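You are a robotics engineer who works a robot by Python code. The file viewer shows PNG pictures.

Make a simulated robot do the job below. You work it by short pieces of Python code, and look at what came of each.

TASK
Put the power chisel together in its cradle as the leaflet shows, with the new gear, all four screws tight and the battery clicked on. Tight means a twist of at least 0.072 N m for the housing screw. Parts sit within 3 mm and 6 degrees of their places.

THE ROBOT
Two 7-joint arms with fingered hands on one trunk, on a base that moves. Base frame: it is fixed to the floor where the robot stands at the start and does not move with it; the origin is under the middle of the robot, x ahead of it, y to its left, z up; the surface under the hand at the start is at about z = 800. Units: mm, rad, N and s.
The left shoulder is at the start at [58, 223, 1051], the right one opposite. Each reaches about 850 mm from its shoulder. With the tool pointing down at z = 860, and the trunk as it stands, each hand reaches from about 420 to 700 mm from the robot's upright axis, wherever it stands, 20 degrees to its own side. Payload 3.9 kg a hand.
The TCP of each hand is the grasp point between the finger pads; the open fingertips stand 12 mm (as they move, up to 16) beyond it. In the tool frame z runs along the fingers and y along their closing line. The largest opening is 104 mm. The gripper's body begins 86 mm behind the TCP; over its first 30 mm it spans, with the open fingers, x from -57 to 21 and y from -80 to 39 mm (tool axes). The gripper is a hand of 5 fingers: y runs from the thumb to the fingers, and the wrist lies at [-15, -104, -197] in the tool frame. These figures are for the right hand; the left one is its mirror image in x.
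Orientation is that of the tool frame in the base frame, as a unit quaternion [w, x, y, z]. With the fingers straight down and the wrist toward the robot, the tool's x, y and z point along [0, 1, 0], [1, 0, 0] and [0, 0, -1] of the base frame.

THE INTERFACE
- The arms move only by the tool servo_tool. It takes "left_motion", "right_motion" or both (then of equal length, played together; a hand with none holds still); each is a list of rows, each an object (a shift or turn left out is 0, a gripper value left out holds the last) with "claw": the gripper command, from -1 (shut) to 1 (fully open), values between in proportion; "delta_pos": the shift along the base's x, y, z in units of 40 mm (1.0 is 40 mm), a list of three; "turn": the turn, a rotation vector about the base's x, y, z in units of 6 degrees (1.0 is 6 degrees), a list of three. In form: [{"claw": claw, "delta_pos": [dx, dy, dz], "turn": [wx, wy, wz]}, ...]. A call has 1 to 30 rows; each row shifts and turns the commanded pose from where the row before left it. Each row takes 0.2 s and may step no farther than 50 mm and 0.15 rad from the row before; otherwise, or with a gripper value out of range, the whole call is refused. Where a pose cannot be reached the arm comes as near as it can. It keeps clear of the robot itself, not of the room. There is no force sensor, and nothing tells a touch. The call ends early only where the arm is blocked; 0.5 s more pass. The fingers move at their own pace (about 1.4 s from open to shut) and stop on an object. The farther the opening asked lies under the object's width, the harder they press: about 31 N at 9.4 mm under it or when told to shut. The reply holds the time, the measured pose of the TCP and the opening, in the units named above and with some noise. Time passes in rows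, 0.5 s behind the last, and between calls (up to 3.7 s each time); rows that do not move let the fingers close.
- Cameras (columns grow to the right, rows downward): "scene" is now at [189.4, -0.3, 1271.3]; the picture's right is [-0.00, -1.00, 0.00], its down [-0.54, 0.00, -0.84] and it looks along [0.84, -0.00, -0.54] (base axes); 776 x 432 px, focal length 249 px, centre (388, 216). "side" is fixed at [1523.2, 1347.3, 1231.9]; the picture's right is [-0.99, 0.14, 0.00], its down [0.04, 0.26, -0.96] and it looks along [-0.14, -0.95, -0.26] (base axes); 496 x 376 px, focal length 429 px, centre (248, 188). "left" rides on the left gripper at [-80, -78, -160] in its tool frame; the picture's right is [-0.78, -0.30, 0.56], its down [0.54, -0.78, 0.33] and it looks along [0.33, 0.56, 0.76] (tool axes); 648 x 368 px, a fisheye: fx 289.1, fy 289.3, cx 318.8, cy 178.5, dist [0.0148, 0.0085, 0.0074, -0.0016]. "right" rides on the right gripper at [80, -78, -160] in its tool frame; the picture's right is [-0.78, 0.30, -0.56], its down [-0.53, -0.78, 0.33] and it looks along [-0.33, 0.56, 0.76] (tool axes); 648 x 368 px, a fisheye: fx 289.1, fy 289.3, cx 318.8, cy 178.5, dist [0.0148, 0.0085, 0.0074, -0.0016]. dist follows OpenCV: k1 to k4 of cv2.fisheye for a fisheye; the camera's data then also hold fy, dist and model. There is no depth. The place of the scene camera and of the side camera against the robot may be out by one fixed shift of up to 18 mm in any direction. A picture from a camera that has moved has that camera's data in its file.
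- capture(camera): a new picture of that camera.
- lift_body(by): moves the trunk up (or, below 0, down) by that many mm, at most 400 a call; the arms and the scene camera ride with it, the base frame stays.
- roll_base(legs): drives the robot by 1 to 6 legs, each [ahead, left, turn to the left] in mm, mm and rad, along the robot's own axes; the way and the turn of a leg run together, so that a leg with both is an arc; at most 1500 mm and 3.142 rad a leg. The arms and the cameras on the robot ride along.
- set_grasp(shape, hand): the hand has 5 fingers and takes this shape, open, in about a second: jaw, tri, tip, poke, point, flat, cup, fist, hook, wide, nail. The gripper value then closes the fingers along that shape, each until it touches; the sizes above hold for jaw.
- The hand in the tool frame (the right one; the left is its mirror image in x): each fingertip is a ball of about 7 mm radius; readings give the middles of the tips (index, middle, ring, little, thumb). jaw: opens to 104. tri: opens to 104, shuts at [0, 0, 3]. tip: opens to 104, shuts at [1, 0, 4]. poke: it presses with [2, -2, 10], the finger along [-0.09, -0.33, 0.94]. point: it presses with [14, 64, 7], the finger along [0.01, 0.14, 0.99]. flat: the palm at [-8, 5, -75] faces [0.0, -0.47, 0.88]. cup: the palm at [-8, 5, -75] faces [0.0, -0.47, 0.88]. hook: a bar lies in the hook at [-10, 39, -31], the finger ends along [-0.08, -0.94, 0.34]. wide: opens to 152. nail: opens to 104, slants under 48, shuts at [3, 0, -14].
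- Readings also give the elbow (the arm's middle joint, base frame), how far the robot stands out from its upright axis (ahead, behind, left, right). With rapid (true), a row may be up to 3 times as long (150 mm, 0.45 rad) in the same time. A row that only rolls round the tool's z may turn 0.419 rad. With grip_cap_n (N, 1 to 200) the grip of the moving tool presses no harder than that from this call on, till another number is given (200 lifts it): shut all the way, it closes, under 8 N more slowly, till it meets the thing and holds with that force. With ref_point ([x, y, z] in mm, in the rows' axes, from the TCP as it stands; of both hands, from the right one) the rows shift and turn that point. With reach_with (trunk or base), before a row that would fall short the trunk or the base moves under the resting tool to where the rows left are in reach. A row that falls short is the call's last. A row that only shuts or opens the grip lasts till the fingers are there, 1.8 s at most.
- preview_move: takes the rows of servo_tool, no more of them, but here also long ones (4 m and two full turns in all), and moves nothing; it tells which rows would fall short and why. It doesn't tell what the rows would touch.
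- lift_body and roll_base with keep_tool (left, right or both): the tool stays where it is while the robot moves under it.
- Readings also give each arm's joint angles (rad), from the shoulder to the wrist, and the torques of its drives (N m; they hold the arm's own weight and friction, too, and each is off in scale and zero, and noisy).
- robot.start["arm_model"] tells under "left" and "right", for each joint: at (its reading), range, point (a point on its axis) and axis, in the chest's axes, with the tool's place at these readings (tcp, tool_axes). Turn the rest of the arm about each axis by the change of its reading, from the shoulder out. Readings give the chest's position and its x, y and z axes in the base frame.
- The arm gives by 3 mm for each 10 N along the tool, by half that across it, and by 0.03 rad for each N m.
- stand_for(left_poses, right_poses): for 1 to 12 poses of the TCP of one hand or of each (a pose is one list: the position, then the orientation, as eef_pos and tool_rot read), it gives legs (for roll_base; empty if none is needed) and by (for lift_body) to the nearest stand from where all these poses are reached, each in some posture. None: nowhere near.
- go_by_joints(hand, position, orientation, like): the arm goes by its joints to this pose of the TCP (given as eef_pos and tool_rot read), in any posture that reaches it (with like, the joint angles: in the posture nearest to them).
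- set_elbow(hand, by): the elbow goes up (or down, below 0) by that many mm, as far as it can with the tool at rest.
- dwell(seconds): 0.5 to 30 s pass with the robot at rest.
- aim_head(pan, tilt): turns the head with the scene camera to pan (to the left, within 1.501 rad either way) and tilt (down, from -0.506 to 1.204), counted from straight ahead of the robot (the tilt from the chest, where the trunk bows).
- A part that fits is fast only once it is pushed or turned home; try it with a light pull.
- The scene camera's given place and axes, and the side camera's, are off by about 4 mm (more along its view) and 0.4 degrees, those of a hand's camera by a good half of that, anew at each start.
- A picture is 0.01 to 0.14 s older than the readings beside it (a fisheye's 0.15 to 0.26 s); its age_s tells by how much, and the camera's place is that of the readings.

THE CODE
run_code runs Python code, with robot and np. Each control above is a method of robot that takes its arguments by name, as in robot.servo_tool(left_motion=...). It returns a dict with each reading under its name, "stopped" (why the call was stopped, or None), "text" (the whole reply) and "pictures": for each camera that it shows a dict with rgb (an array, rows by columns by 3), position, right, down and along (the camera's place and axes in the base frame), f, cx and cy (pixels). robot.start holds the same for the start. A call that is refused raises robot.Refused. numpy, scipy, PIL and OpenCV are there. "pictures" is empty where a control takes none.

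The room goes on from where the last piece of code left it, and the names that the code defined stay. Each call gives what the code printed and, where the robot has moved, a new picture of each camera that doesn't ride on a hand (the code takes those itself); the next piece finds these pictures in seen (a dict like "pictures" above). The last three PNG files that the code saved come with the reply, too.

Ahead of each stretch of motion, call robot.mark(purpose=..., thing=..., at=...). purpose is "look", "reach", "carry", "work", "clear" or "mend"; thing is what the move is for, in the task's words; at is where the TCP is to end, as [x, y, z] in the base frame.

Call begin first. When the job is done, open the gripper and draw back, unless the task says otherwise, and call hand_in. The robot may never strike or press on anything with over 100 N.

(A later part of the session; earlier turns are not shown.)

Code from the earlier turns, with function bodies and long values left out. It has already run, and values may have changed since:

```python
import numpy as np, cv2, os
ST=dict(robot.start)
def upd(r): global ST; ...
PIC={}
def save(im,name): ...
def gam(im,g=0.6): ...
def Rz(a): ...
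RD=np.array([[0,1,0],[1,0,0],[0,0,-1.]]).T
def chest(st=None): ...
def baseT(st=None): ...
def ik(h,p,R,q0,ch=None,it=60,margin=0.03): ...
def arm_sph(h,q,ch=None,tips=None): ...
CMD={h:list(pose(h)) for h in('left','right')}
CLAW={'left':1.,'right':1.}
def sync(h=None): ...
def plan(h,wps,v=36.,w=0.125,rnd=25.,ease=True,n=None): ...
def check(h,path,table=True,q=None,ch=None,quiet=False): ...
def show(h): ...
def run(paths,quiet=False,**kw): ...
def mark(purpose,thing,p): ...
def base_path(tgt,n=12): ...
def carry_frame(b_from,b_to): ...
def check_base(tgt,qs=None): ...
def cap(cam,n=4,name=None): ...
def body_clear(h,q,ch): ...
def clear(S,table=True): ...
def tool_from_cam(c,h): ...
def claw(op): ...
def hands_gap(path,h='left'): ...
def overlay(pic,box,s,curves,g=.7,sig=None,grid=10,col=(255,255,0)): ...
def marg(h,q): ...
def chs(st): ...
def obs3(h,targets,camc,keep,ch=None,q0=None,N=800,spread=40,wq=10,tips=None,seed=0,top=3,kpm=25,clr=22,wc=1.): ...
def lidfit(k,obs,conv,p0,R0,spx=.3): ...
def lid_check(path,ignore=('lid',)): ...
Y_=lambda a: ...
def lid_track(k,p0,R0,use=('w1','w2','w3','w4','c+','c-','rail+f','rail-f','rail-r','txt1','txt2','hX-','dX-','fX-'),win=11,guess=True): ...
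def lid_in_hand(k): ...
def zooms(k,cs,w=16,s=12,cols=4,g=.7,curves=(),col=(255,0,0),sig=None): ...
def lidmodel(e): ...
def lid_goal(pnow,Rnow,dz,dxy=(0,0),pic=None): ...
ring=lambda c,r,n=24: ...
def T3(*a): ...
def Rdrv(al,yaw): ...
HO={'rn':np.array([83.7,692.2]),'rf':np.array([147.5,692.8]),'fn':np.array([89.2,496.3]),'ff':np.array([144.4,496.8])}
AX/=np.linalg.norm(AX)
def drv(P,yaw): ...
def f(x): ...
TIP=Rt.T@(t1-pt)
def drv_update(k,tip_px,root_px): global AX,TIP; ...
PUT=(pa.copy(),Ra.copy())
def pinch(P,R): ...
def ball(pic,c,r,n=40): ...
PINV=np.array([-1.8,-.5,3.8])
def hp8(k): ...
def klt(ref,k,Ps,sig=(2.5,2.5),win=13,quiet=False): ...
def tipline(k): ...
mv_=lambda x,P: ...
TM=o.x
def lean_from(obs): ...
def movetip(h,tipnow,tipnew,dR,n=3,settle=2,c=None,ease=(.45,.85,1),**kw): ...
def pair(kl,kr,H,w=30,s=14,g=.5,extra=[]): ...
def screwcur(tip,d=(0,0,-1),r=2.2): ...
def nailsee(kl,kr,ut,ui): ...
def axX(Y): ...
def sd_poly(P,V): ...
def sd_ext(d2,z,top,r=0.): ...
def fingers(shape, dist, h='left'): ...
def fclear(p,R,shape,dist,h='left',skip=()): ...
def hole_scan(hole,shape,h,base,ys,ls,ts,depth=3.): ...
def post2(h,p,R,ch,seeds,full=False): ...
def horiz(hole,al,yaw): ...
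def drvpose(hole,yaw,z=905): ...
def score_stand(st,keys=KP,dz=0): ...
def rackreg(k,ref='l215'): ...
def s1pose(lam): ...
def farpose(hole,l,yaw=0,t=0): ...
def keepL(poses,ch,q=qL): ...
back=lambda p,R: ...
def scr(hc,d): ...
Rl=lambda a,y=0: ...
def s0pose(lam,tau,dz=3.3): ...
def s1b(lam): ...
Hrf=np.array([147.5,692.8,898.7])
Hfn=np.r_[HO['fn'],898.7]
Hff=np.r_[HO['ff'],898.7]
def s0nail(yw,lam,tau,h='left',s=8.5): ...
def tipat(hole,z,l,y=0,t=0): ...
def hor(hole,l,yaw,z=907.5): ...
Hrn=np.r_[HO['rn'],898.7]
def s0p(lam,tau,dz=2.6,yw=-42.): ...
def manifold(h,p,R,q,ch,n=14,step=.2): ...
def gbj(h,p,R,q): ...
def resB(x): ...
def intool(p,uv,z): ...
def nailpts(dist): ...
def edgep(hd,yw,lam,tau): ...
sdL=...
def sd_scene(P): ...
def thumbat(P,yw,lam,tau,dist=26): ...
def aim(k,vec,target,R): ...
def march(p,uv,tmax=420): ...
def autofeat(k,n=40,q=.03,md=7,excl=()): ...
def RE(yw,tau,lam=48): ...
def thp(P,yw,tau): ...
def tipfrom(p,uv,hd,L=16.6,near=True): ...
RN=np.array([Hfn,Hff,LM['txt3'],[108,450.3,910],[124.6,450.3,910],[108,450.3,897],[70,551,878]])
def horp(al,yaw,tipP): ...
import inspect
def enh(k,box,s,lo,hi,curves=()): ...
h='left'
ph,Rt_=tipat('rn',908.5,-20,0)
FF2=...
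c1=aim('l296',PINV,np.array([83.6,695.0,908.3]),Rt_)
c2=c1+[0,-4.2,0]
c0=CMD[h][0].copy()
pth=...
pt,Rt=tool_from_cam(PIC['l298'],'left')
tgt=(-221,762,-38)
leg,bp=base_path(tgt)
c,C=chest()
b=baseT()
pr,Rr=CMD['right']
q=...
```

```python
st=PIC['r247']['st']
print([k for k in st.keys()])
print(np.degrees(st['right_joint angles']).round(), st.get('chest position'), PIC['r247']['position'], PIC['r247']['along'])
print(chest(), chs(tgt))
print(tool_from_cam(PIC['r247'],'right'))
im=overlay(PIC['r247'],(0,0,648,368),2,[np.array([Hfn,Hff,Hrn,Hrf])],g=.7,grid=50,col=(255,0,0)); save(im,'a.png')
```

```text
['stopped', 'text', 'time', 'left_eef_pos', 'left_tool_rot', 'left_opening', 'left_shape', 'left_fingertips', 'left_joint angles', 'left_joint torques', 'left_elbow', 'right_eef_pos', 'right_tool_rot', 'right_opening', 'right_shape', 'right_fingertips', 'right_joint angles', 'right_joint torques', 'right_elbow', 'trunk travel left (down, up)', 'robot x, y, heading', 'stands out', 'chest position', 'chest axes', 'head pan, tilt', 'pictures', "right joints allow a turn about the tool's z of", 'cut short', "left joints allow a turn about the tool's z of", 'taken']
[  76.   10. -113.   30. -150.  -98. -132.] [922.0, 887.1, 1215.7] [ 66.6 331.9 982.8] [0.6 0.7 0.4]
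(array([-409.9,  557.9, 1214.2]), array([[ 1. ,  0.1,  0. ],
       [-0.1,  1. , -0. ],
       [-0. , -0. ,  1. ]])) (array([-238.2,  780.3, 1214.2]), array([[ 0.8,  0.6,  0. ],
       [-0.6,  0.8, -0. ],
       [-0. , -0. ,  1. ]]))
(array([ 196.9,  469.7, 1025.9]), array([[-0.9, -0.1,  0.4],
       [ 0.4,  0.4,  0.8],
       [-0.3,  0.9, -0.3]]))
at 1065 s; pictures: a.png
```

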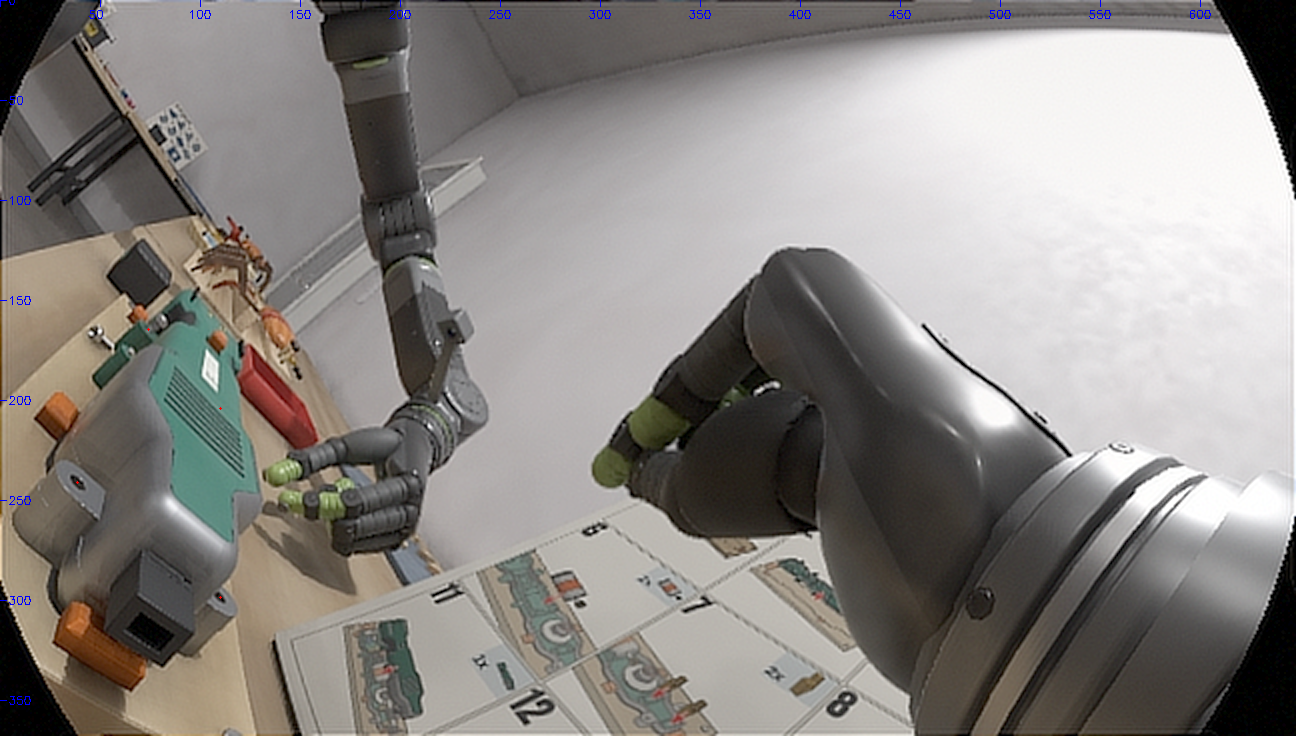

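```python
import time
print(TIP,AX,PUT if 'PUT' in globals() else None)
print(len(sdL),[np.degrees(s).round().tolist() for s in sdL])
t=time.time()
Rd=Rdrv(55,0)
def ev(st,items):
    ch=chs(st); out=[]
    for nm,p,R in items:
        s=post2('left',p,R,ch,sdL[:3]); out.append((nm,round(s[0])))
    return out
items=[('pick',np.array([490.5,645,1010]),Rd),('up',np.array([490.5,645,1090]),Rd)]
for nm,ys in(('rn',(0,-30,-60,-90)),('rf',(-70,-90,-110)),('fn',(0,-40,-70)),('ff',(-70,-90))):
    for y in ys:
        p,R=drv(np.r_[HO[nm],905],y); items.append((nm+str(y),p,R))
for st in[(-221,762,-38),(-260,700,-30),(-260,640,-15),(-240,800,-60),(-250,560,0)]:
    print(st,ev(st,items),round(time.time()-t))
```

```text
[-114.1    3.4   89.3] [ 0.8 -0.  -0.6] (array([ 489.6,  644.7, 1011.7]), array([[ 0.6, -0. ,  0.8],
       [-0. , -1. ,  0. ],
       [ 0.8, -0. , -0.6]]))
5 [[58.0, 8.0, -36.0, 62.0, 68.0, -90.0, -56.0], [85.0, 16.0, -99.0, 53.0, 128.0, -64.0, -62.0], [76.0, 42.0, -89.0, 63.0, 115.0, -52.0, -57.0], [60.0, 70.0, -90.0, 110.0, 140.0, -40.0, -40.0], [80.0, 70.0, -100.0, 120.0, 100.0, -40.0, -8.0]]
(-221, 762, -38) [('pick', 49), ('up', 47), ('rn0', -99), ('rn-30', -99), ('rn-60', -99), ('rn-90', 7), ('rf-70', 7), ('rf-90', 20), ('rf-110', 30), ('fn0', 22), ('fn-40', 10), ('fn-70', 19), ('ff-70', 27), ('ff-90', 41)] 2
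(-260, 700, -30) [('pick', 58), ('up', 59), ('rn0', -99), ('rn-30', -99), ('rn-60', -99), ('rn-90', 18), ('rf-70', 18), ('rf-90', 32), ('rf-110', 21), ('fn0', 14), ('fn-40', 9), ('fn-70', 22), ('ff-70', 32), ('ff-90', 46)] 4
(-260, 640, -15) [('pick', 44), ('up', 46), ('rn0', -99), ('rn-30', -99), ('rn-60', 10), ('rn-90', 29), ('rf-70', 30), ('rf-90', 28), ('rf-110', 12), ('fn0', 11), ('fn-40', 11), ('fn-70', 27), ('ff-70', 39), ('ff-90', 39)] 6
(-240, 800, -60) [('pick', 38), ('up', 36), ('rn0', -99), ('rn-30', -99), ('rn-60', -99), ('rn-90', -99), ('rf-70', -99), ('rf-90', 11), ('rf-110', 23), ('fn0', 16), ('fn-40', 2), ('fn-70', 10), ('ff-70', 17), ('ff-90', 30)] 8
(-250, 560, 0) [('pick', 28), ('up', 31), ('rn0', -99), ('rn-30', 3), ('rn-60', 22), ('rn-90', 22), ('rf-70', 32), ('rf-90', 17), ('rf-110', -99), ('fn0', 5), ('fn-40', 12), ('fn-70', 31), ('ff-70', 44), ('ff-90', 31)] 10
at 1065 s; pictures: none, as the robot has not moved
```

```python
items=[('pick',np.array([490.5,645,1010]),Rd),('up',np.array([490.5,645,1090]),Rd)]
for nm,y in(('rn',-80),('rf',-80),('fn',-80),('ff',-80)):
    p,R=drv(np.r_[HO[nm],905],y); items.append((nm,p,R))
bl=mv_(TM,np.array([460,1050,875.])) if 'TM' in globals() else None
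print(bl)
items+=[('blade',np.array([bl[0],bl[1],882.]),Rz(36)@RD),('nose',np.array([116,410,912.]),Rz(-180)@RD),('bat',np.array([54,885,895.]),Rdrv(0,0)),('batp',np.array([115,749,955.]),Rdrv(0,0))]
t=time.time()
for st in[(-300,600,-12),(-300,680,-20),(-260,640,-15),(-260,700,-25),(-320,720,-30),(-280,620,-25),(-340,640,-10),(-300,660,-5)]:
    print(st,ev(st,items),round(time.time()-t))
```

```text
[ 461.7 1052.2  875. ]
(-300, 600, -12) [('pick', 25), ('up', 28), ('rn', 32), ('rf', 28), ('fn', 42), ('ff', 41), ('blade', -99), ('nose', -99), ('bat', 29), ('batp', 30)] 1
(-300, 680, -20) [('pick', 33), ('up', 35), ('rn', 28), ('rf', 35), ('fn', 43), ('ff', 47), ('blade', 15), ('nose', -99), ('bat', 18), ('batp', 23)] 3
(-260, 640, -15) [('pick', 44), ('up', 46), ('rn', 23), ('rf', 34), ('fn', 35), ('ff', 47), ('blade', 23), ('nose', -1), ('bat', 16), ('batp', 19)] 4
(-260, 700, -25) [('pick', 52), ('up', 54), ('rn', 15), ('rf', 29), ('fn', 33), ('ff', 44), ('blade', 42), ('nose', -99), ('bat', 7), ('batp', 12)] 6
(-320, 720, -30) [('pick', 36), ('up', 39), ('rn', 25), ('rf', 38), ('fn', 43), ('ff', 49), ('blade', 25), ('nose', -99), ('bat', 14), ('batp', 21)] 7
(-280, 620, -25) [('pick', 51), ('up', 53), ('rn', 20), ('rf', 32), ('fn', 28), ('ff', 39), ('blade', 26), ('nose', 25), ('bat', 17), ('batp', 16)] 9
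(-340, 640, -10) [('pick', -99), ('up', -99), ('rn', 32), ('rf', 26), ('fn', 44), ('ff', 36), ('blade', -99), ('nose', -99), ('bat', 35), ('batp', 41)] 10
(-300, 660, -5) [('pick', -2), ('up', 4), ('rn', 35), ('rf', 30), ('fn', 41), ('ff', 37), ('blade', -99), ('nose', -99), ('bat', 29), ('batp', 36)] 11
at 1065 s; pictures: none, as the robot has not moved
```

```python
for st in[(-295,630,-28),(-290,650,-32),(-310,650,-35),(-300,610,-30),(-315,630,-35),(-290,600,-25)]:
    print(st,ev(st,items))
```

```text
(-295, 630, -28) [('pick', 49), ('up', 51), ('rn', 21), ('rf', 31), ('fn', 29), ('ff', 41), ('blade', 24), ('nose', 22), ('bat', 18), ('batp', 16)]
(-290, 650, -32) [('pick', 55), ('up', 56), ('rn', 17), ('rf', 30), ('fn', 26), ('ff', 38), ('blade', 33), ('nose', 23), ('bat', 13), ('batp', 13)]
(-310, 650, -35) [('pick', 52), ('up', 54), ('rn', 19), ('rf', 32), ('fn', 28), ('ff', 39), ('blade', 28), ('nose', 23), ('bat', 16), ('batp', 15)]
(-300, 610, -30) [('pick', 51), ('up', 53), ('rn', 21), ('rf', 30), ('fn', 26), ('ff', 38), ('blade', 21), ('nose', 29), ('bat', 20), ('batp', 17)]
(-315, 630, -35) [('pick', 51), ('up', 53), ('rn', 21), ('rf', 31), ('fn', 27), ('ff', 39), ('blade', 23), ('nose', 28), ('bat', 19), ('batp', 16)]
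(-290, 600, -25) [('pick', 49), ('up', 51), ('rn', 23), ('rf', 30), ('fn', 28), ('ff', 40), ('blade', 17), ('nose', 28), ('bat', 21), ('batp', 18)]
at 1065 s; pictures: none, as the robot has not moved
```

```python
ST2=(-305,620,-30); ch2=chs(ST2)
print(ev(ST2,items))
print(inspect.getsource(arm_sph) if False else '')
jaw_tips=[[-6,26,3],[11,26,4],[28,27,0],[43,27,-15],[0,-27,2]]
keep=[];QD={}
for nm in('rn','rf','fn','ff'):
    for z in(903,945):
        p,R=drv(np.r_[HO[nm],z],-80); s=post2('left',p,R,ch2,sdL[:3]); QD[nm]=s[1]
        keep.append(arm_sph('left',s[1],ch2,jaw_tips))
        keep.append(np.array([[*HO[nm],z+a,r] for a,r in((20,4),(45,4),(65,14),(90,26),(120,26),(150,26),(200,26))]))
    print(nm,np.degrees(QD[nm]).round(),{k:v for k,v in clear(keep[-2]).items() if v[0]<70})
keepD=np.vstack(keep)
qr=np.array(ST['right_joint angles'])
res=obs3('right',[Hfn+[0,0,8],Hff+[0,0,8]],[112,345,985],keepD,ch2,q0=qr,N=800,spread=35,wq=15,clr=28,kpm=30,tips=ST['right_fingertips'])
```

```text
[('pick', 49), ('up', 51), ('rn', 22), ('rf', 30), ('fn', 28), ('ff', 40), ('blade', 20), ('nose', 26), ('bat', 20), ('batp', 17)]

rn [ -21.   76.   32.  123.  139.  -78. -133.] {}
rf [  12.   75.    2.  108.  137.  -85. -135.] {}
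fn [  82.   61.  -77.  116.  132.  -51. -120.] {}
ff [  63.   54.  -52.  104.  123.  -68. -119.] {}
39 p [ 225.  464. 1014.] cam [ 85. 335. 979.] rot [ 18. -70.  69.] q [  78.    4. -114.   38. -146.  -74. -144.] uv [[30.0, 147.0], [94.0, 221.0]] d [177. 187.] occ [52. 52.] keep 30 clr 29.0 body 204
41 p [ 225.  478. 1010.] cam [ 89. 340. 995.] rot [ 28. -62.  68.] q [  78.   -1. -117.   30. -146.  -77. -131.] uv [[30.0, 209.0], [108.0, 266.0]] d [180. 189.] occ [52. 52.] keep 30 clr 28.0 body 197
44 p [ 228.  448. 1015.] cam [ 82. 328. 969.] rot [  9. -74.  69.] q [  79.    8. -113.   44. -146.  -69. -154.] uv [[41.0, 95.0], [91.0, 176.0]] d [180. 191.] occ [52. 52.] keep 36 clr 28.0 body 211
at 1065 s; pictures: none, as the robot has not moved
```

```python
leg,bp=base_path(ST2); c,C=chest(); b=baseT()
q=np.array(ST['right_joint angles']); pr,Rr=CMD['right']
for i,bb in enumerate(bp):
    R,t=carry_frame(b,bb); ch=(R@c+t,R@C)
    q,e1,e2=ik('right',pr,Rr,q,ch)
    if i%3==0: print(i,np.round(bb),np.degrees(q).round(),round(marg('right',q)),round(e1,1),round(body_clear('right',q,ch)),{k:v for k,v in clear(arm_sph('right',q,ch)).items() if v[0]<50})
S=arm_sph('right',q,ch2,ST['right_fingertips']); print('keep',(np.linalg.norm(S[:,None,:3]-keepD[None,:,:3],axis=2)-S[:,3:]-keepD[None,:,3]).min())
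print(leg)
# left: pose before the roll such that it is on the way to the driver afterwards
R21,t21=carry_frame(baseT(),ST2)
print('left now -> after', R21@np.array([78,695,1000])+t21)
zt=Rd[:,2]; pre=np.array([489.6,644.7,1011])-62*zt; print('pre',pre, 'in the present frame', R21.T@(pre-t21))
s=post2('left',np.array([490.5,645,1010]),Rd,ch2,sdL); print(s[0],np.degrees(s[1]).round())
```

```text
0 [-386.  551.   -8.] [  78.   21. -111.   40. -143.  -71. -155.] 17 0.0 230 {'leaf': (33.0, 16)}
3 [-368.  571.  -14.] [  78.   15. -112.   35. -145.  -76. -152.] 19 0.0 220 {'leaf': (33.0, 16)}
6 [-349.  589.  -19.] [  77.    9. -113.   29. -146.  -80. -150.] 18 0.0 210 {'leaf': (33.0, 16)}
9 [-328.  606.  -25.] [  77.    4. -113.   24. -147.  -84. -147.] 17 0.0 201 {'leaf': (33.0, 16)}
12 [-305.  620.  -30.] [  76.   -2. -114.   18. -148.  -89. -145.] 16 0.0 192 {'leaf': (33.0, 16)}
keep 52.760283120991744
[54.06610891598341, 92.50651830024532, -0.38238239068791147]
left now -> after [ 179.2  580.9 1000. ]
pre [ 438.8  644.7 1046.6] in the present frame [ 295.1  851.1 1046.6]
48.95203146235883 [ 81.  58. -90.  74.  79. -19. -57.]
at 1065 s; pictures: none, as the robot has not moved
```

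```python
ST2=(-300,612,-29); ch2=chs(ST2)
R21,t21=carry_frame(baseT(),ST2)
pa=R21.T@(np.array([345,685,1062.])-t21); Ra=R21.T@Rd; print(pa)
c0=CMD['left'][0].copy()
path=plan('left',[(c0+[-2,2,28],Rt_,None,20),(pa,Ra,claw(60))])
q=check('left',path)
print(hands_gap(path,'left'))
leg=check_base(ST2,{'left':q})
```

```text
[ 190.7  849.  1062. ]
left 9 rows; ik err 0.0 q [ 37.  75. -34. 115.  53. -40. -37.] {'cradle': (41.0, 0, 0), 'works': (4.0, 16, 0), 'btn': (21.0, 0, 0)}
243
 base left {'leaf': (76.0, 2, 12)}
 base right {'leaf': (28.0, 16, 6)}
 legs 637.0 678.0 max X -300.0 leg [62.167, 85.953, -0.365]
at 1065 s; pictures: none, as the robot has not moved
```

```python
mark('reach','powered screwdriver',np.array([345,685,1062.]))
run({'left':path})
upd(robot.set_grasp(shape='jaw',hand='left')); CLAW['left']=1
r=upd(robot.roll_base(legs=[leg],keep_tool='right')); print(r.get('stopped'))
sync('left'); sync('right'); show('left'); show('right'); print(baseT())
cap('left',4,'l299'); cap('right',4,'r299')
klt('r295','r299',RN)
im=np.vstack([PIC['l299']['rgb'],PIC['r299']['rgb']]).astype(np.uint8)
save(cv2.resize(im,None,fx=2,fy=2,interpolation=cv2.INTER_CUBIC),'a.png')
```

```text
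left at [ 190.   851.  1062.8] rot [ 48.  -33.3 -63.4] err [-0.7  2.   0.8] [-0.1, -0.25, -0.1] open 58.5 q [ 36.  76. -33. 115.  54. -40. -37.] elbow [-231. 1071. 1150.] t 1068.4
None
left at [ 342.7  688.4 1062.6] rot [ 42.8 -43.2 -82.3] err [0. 0. 0.] [0.0, 0.0, 0.0] open 104.0 q [ 36.  76. -33. 115.  54. -40. -37.] elbow [  29. 1047. 1152.] t 1073.5
right at [ 229.4  436.3 1025.5] rot [ 12.8 -76.1  74.8] err [0. 0. 0.] [0.0, 0.0, 0.0] open 0.3 q [  78.    4. -113.   30. -149.  -82. -149.] elbow [-121.  256. 1131.] t 1073.5
[-299.3  616.3  -28.9]
klt r299 7 of 7 med 0.12 [-1.7 -3.2  0.4 -1.7 -1.   0.9] sd [0.4 0.5 0.5]
at 1078 s; pictures: scene, side, a.png
```

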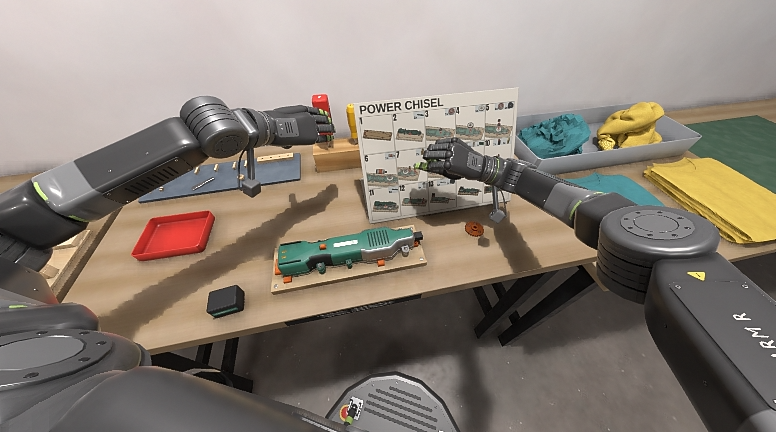

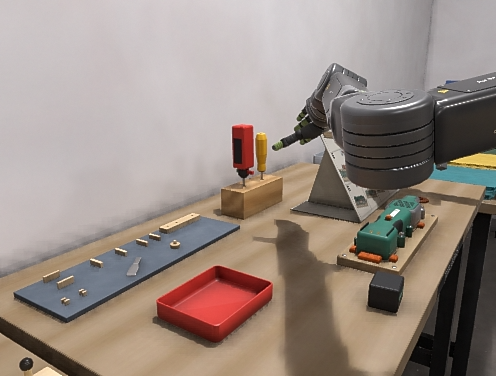

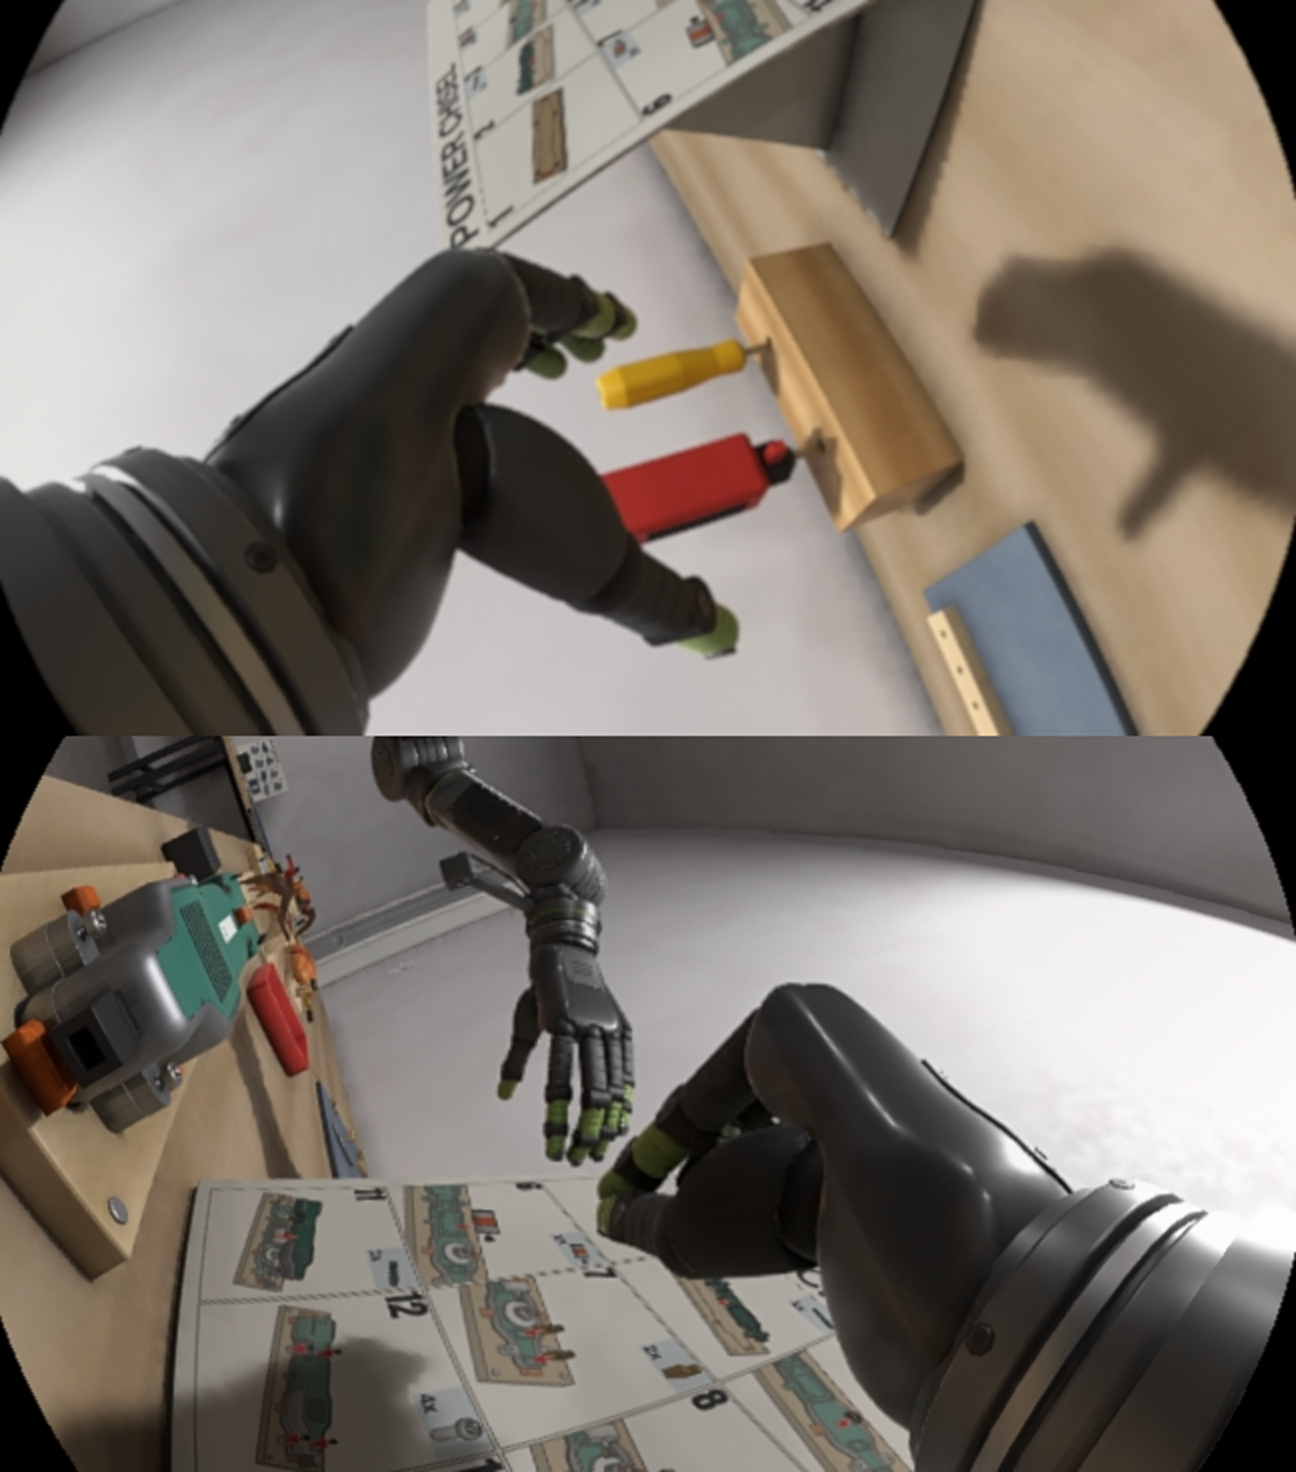

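```python
for k in sorted([k for k in PIC if k[0]=='l' and k[1:].isdigit()],key=lambda k:int(k[1:])):
    c=PIC[k]['position']
    if int(k[1:])>190 and c[0]>200 and 680<c[1]<770 and PIC[k]['along'][0]>.5: print(k,c.round(),PIC[k]['st']['left_opening'],PIC[k]['st']['time'])
def dbox(c,yaw,z0=979,z1=1083,w=19,n=8):
    P=[]; cs=[Rz(yaw)@np.array([a*w,b*w,0])+[c[0],c[1],0] for a,b in((1,1),(1,-1),(-1,-1),(-1,1))]
    for i in range(4):
        P.append(np.linspace(cs[i]+[0,0,z0],cs[i]+[0,0,z1],2*n))
        for z in(z0,z1): P.append(np.linspace(cs[i]+[0,0,z],cs[(i+1)%4]+[0,0,z],n))
    return np.vstack(P)
HD=np.array([497,644.3,928.7])
A=overlay(PIC['l299'],(280,170,440,290),8,[dbox(HD,0),np.linspace(HD,HD+[0,0,50],11)],g=.8)
save(A,'a.png')
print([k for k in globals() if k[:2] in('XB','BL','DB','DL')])
```

```text
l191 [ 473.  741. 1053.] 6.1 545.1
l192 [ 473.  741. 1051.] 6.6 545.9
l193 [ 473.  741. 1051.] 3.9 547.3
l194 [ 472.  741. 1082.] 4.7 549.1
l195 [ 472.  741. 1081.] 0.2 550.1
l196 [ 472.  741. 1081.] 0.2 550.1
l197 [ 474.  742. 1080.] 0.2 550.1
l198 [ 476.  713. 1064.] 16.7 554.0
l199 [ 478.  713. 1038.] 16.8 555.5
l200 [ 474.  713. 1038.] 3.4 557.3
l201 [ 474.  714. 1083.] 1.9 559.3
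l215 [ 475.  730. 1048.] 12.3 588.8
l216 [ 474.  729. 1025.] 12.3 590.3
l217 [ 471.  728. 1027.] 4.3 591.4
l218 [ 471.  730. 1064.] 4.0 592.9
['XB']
at 1078 s; pictures: a.png
```

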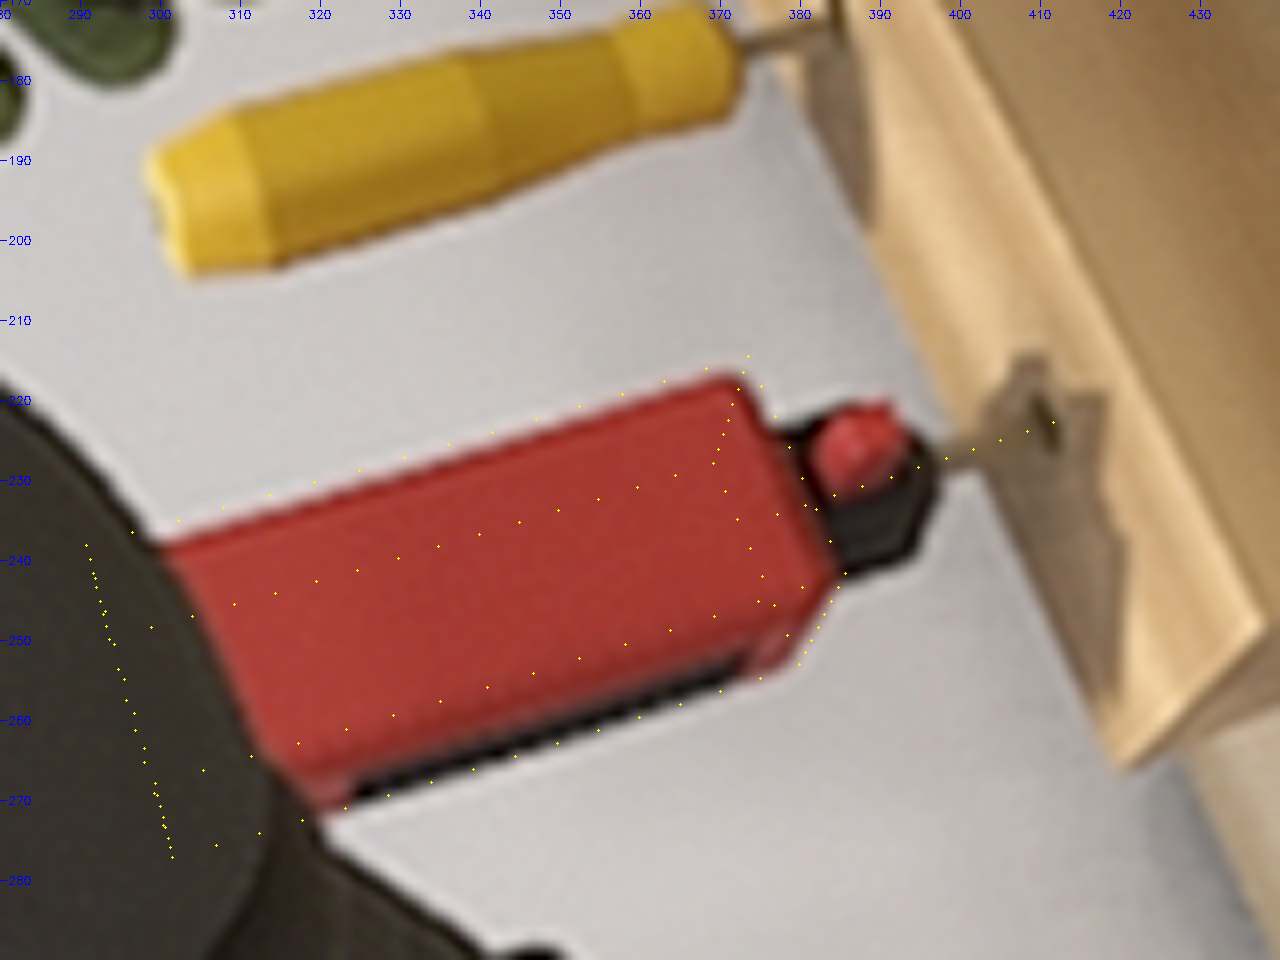

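```python
for k in sorted([k for k in PIC if k[0]=='l' and k[1:].isdigit()],key=lambda k:int(k[1:])):
    c=PIC[k]['position']
    if 200<c[0]<340 and 700<c[1]<745 and c[2]>1000 and PIC[k]['along'][0]>.7: print(k,c.round(),PIC[k]['st']['left_opening'],PIC[k]['st']['time'])
G=np.array([490.5,645.,1010.]); pre=G-58*Rd[:,2]
path=plan('left',[(pre-35*Rd[:,2]+[0,6,-6],Rd,claw(80),22),(pre,Rd,claw(72),16)])
check('left',path)
mark('reach','powered screwdriver',G)
run({'left':path+[path[-1]]})
cap('left',4,'l300')
save(overlay(PIC['l300'],(260,150,460,310),6,[dbox(HD,-8),np.linspace(HD,HD+[0,0,50],11)],g=.8),'a.png')
```

```text
l164 [ 267.  723. 1070.] 72.7 484.5
l165 [ 313.  724. 1037.] 30.9 487.7
l166 [ 314.  723. 1111.] 29.5 489.7
l173 [ 317.  719. 1111.] 29.8 503.8
l174 [ 316.  721. 1043.] 29.8 505.9
left 8 rows; ik err 0.0 q [ 51.  56. -39.  89.  59. -42. -58.] {'leaf': (33.0, 6, 3), 'tools': (23.0, 8, 7)}
left at [ 442.8  643.9 1043.3] rot [ 42.8 -43.2 -82.3] err [-0.2 -1.1  0. ] [-0.22, -0.14, -0.08] open 71.8 q [ 50.  56. -39.  90.  59. -42. -57.] elbow [  82.  960. 1102.] t 1081.0
at 1083 s; pictures: scene, side, a.png
```

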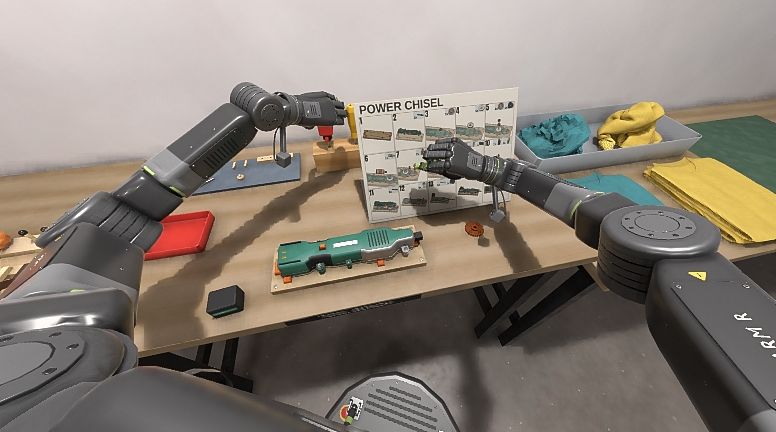

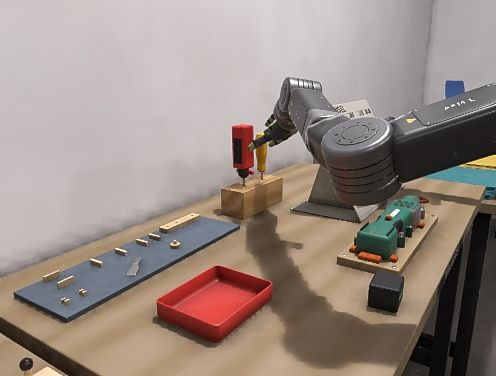

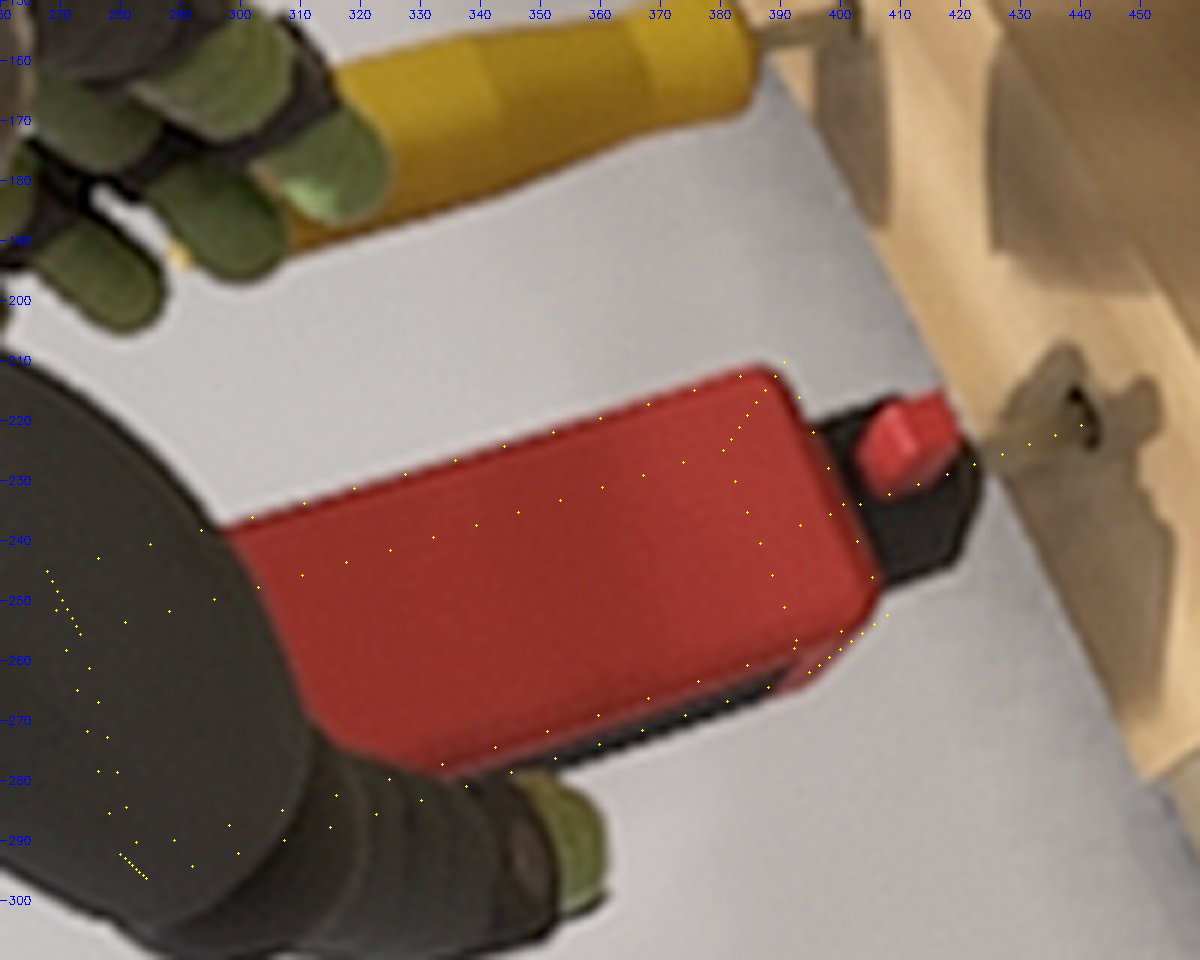

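```python
save(np.hstack([overlay(PIC['l164'],(360,60,560,300),4,[HD[None]],g=.8,grid=20),overlay(PIC['l300'],(360,60,560,300),4,[HD[None]],g=.8,grid=20)]),'a.png')
for k in('l164','l165','l166','l173','l174','l300'):
    print(k,tool_from_cam(PIC[k],'left')[0].round(1))
```

```text
l164 [ 442.6  644.4 1045.3]
l165 [ 488.8  646.2 1011.4]
l166 [ 489.7  644.4 1086.6]
l173 [ 492.1  642.1 1080.6]
l174 [ 490.9  643.2 1012.4]
l300 [ 443.4  642.7 1043. ]
at 1083 s; pictures: a.png
```

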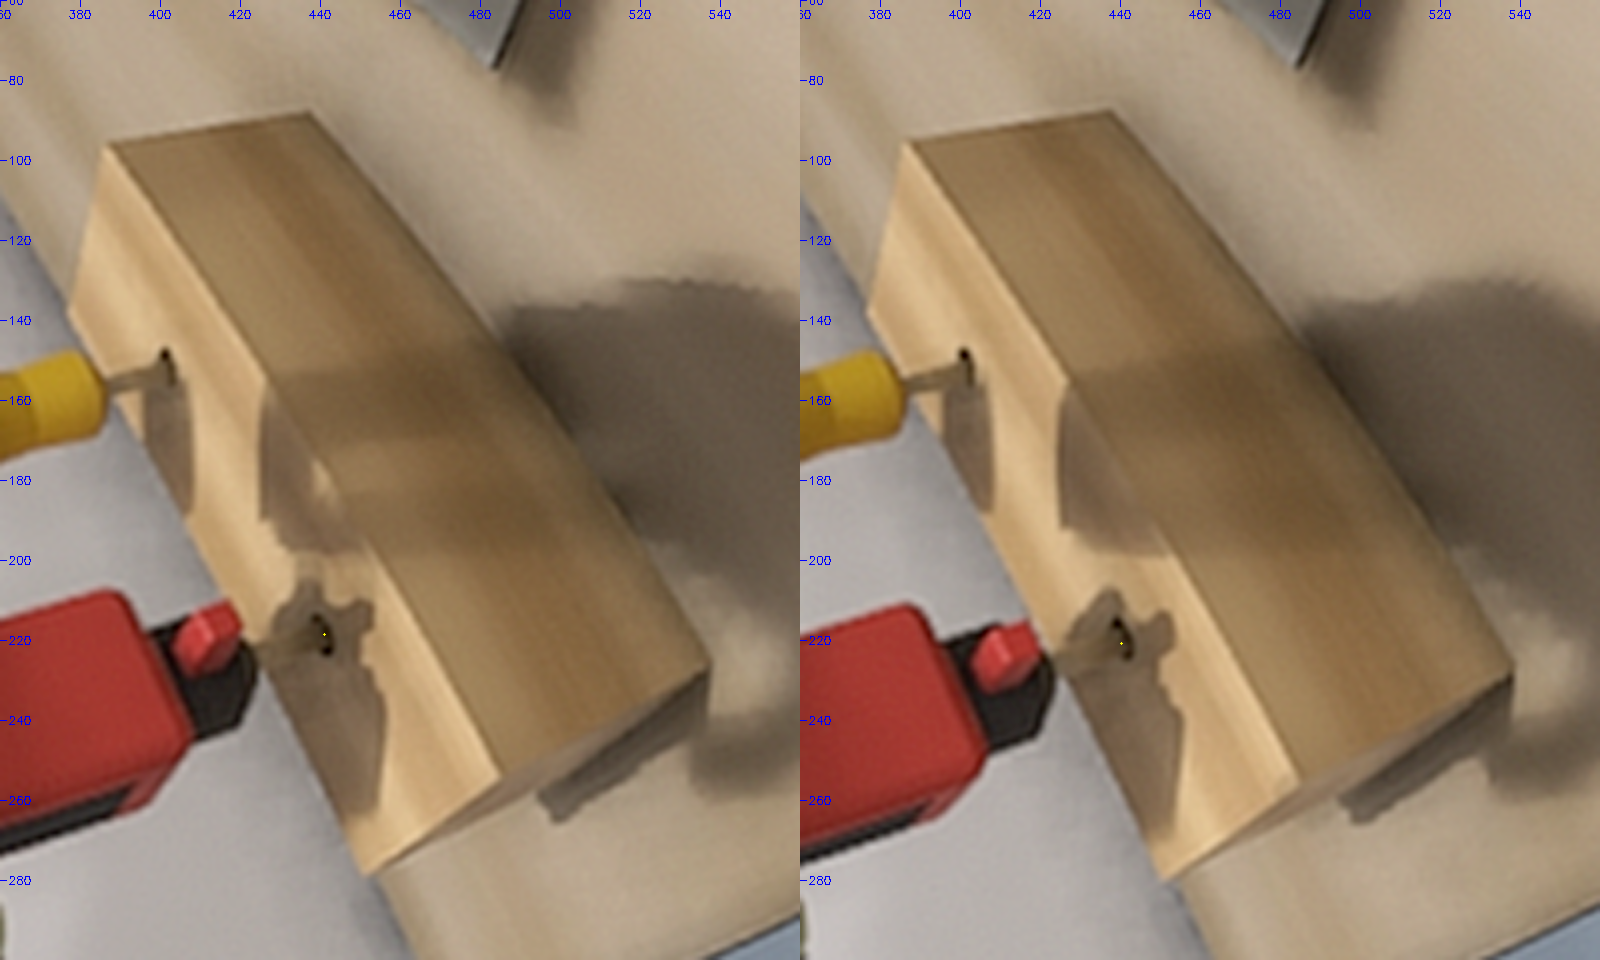

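```python
c0=CMD['left'][0].copy(); c1=c0+[47.5,2.2,-33.6]
path=plan('left',[(c1,Rd,claw(58),14)]); path+=[path[-1]]
path+=[(c1,Rd,-1)]*4
mark('reach','powered screwdriver',c1)
run({'left':path},grip_cap_n=45)
print(ST['left_fingertips'])
cap('left',4,'l301')
save(np.hstack([overlay(PIC['l165'],(280,150,500,330),4,[HD[None]],g=.8,grid=20),overlay(PIC['l301'],(280,150,500,330),4,[HD[None]],g=.8,grid=20)]),'a.png')
```

```text
left at [ 492.2  646.9 1009.6] rot [ 43.  -42.7 -82.4] err [ 1.7 -0.3 -0.1] [0.19, 0.08, 0.06] open 32.1 q [ 53.  50. -41.  74.  66. -38. -71.] elbow [  97.  928. 1096.] t 1087.6
[[-5.4, 23.8, 3.7], [10.5, 25.5, 3.9], [27.9, 25.1, -0.5], [42.7, 40.0, -10.0], [-0.3, -25.6, 2.9]]
at 1090 s; pictures: scene, side, a.png
```

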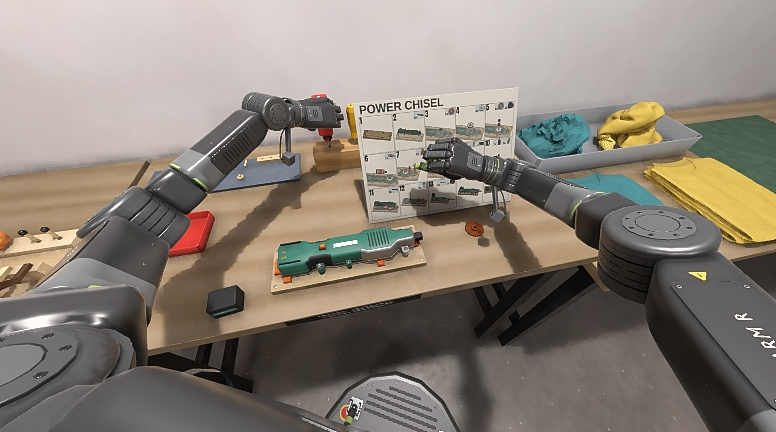

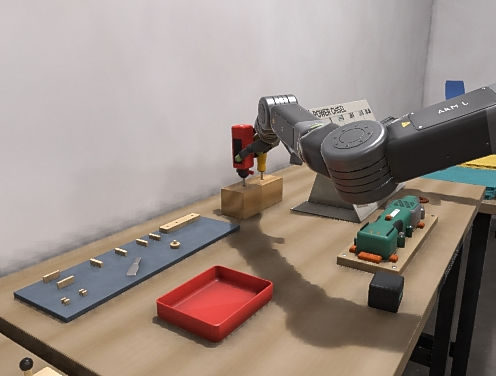

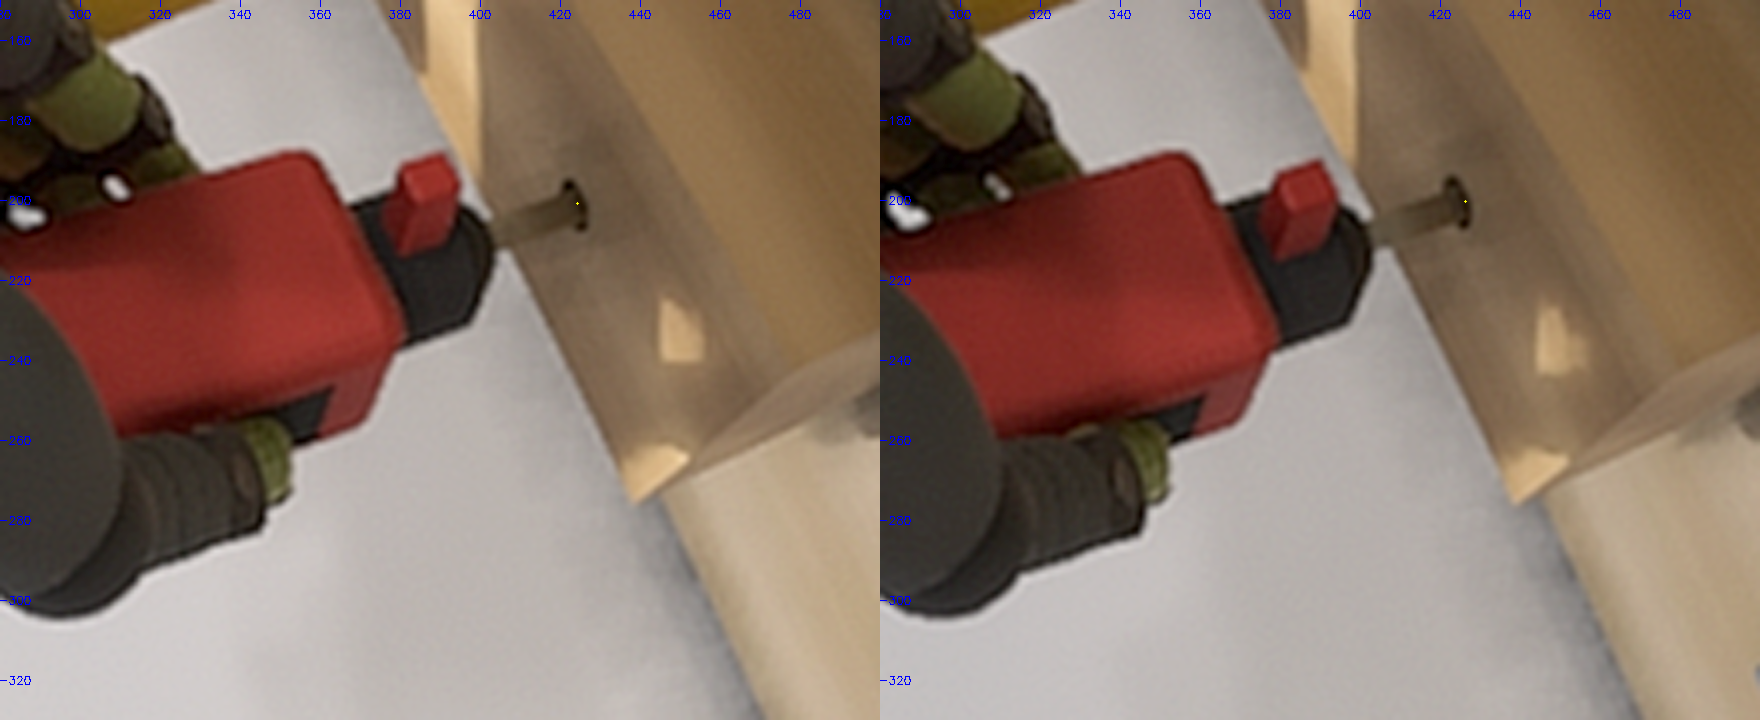

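```python
GRASP=[CMD['left'][0].copy(),Rd]
c0=CMD['left'][0].copy()
path=plan('left',[(c0+[0,0,77],Rd,-1,15)]); path+=[path[-1]]
mark('carry','powered screwdriver',path[-1][0])
run({'left':path})
cap('left',5,'l302')
def drvmodel(k):
    pt,Rt=tool_from_cam(PIC[k],'left'); t0=pt+Rt@TIP; return np.linspace(t0,t0+Rt@AX*83,12)
save(np.hstack([overlay(PIC['l166'],(385,150,525,240),6,[HD[None],drvmodel('l166')],g=.8,grid=20),overlay(PIC['l302'],(385,150,525,240),6,[HD[None],drvmodel('l302')],g=.8,grid=20)]),'a.png')
print(ST['left_fingertips'],drvmodel('l302')[[0,-1]])
```

```text
left at [ 490.8  646.1 1085.5] rot [ 42.8 -42.7 -82.5] err [ 0.3 -1.1 -1.2] [0.06, 0.14, -0.01] open 32.1 q [ 61.  51. -39.  77.  66. -47. -69.] elbow [ 103.  926. 1121.] t 1092.3
[[-5.4, 23.8, 3.7], [10.5, 25.5, 3.9], [27.0, 25.0, -0.1], [42.8, 40.7, -12.1], [0.4, -26.9, 2.6]] [[ 498.5  640.2  942.6]
 [ 497.   643.1 1025.5]]
at 1095 s; pictures: scene, side, a.png
```

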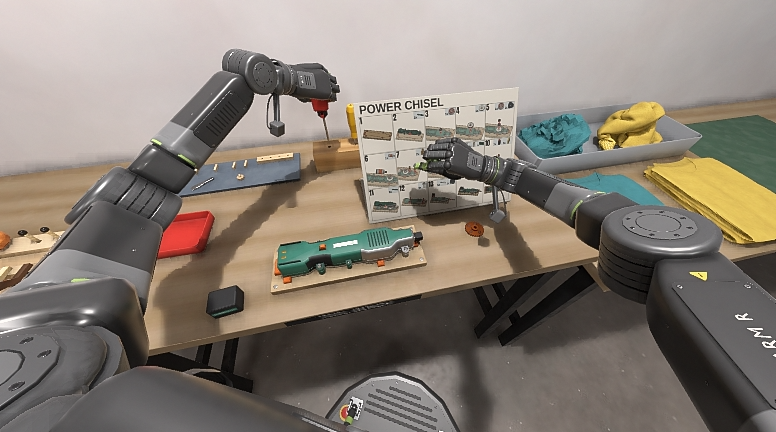

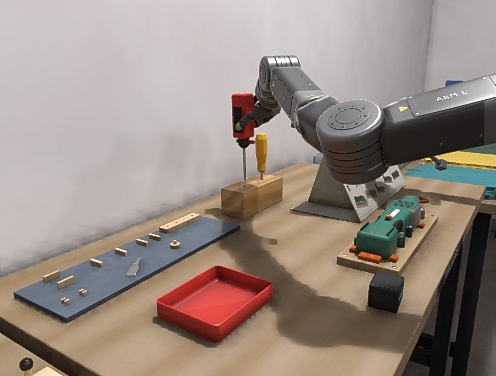

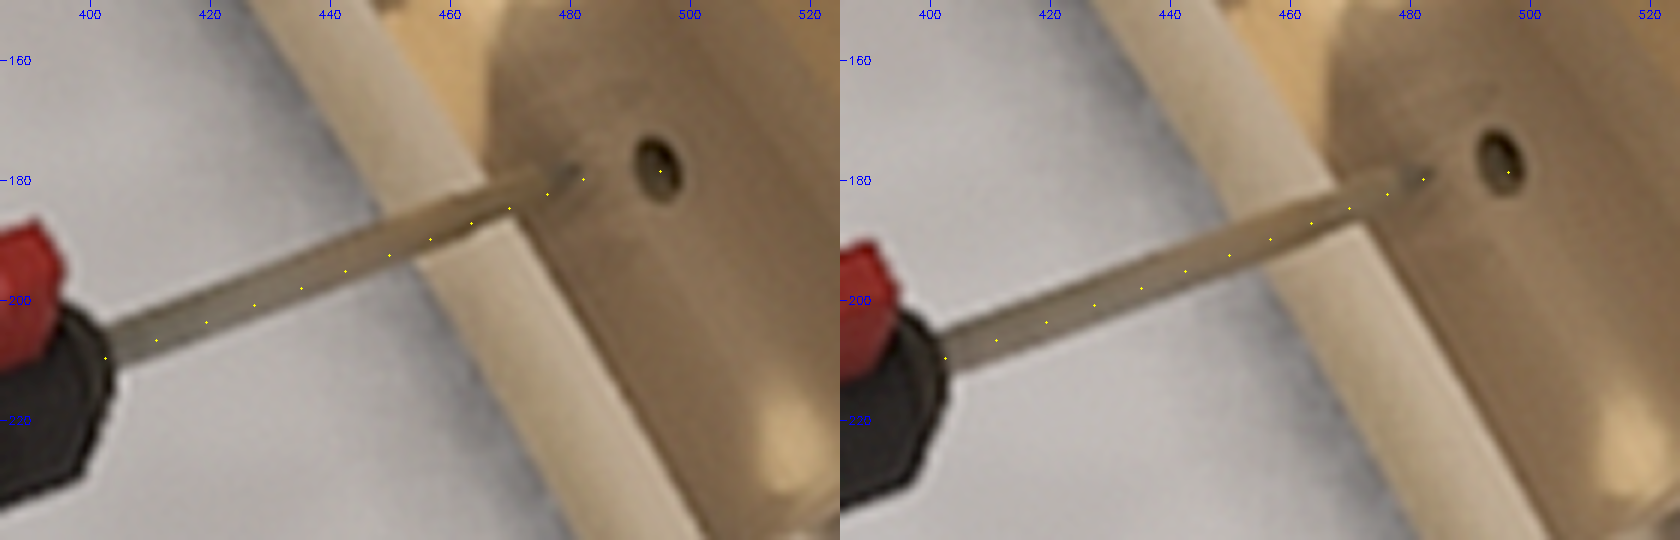

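```python
cap('right',6,'r302')
a=PIC['r302']['rgb'].astype(np.uint8)[200:368,70:330]
a=cv2.resize(np.rot90(a),None,fx=6,fy=6,interpolation=cv2.INTER_CUBIC)
save(gam(a,.7),'a.png')
print([k for k in PIC if k[0] not in 'lrsd'][:40])
```

```text
[]
at 1100 s; pictures: a.png
```

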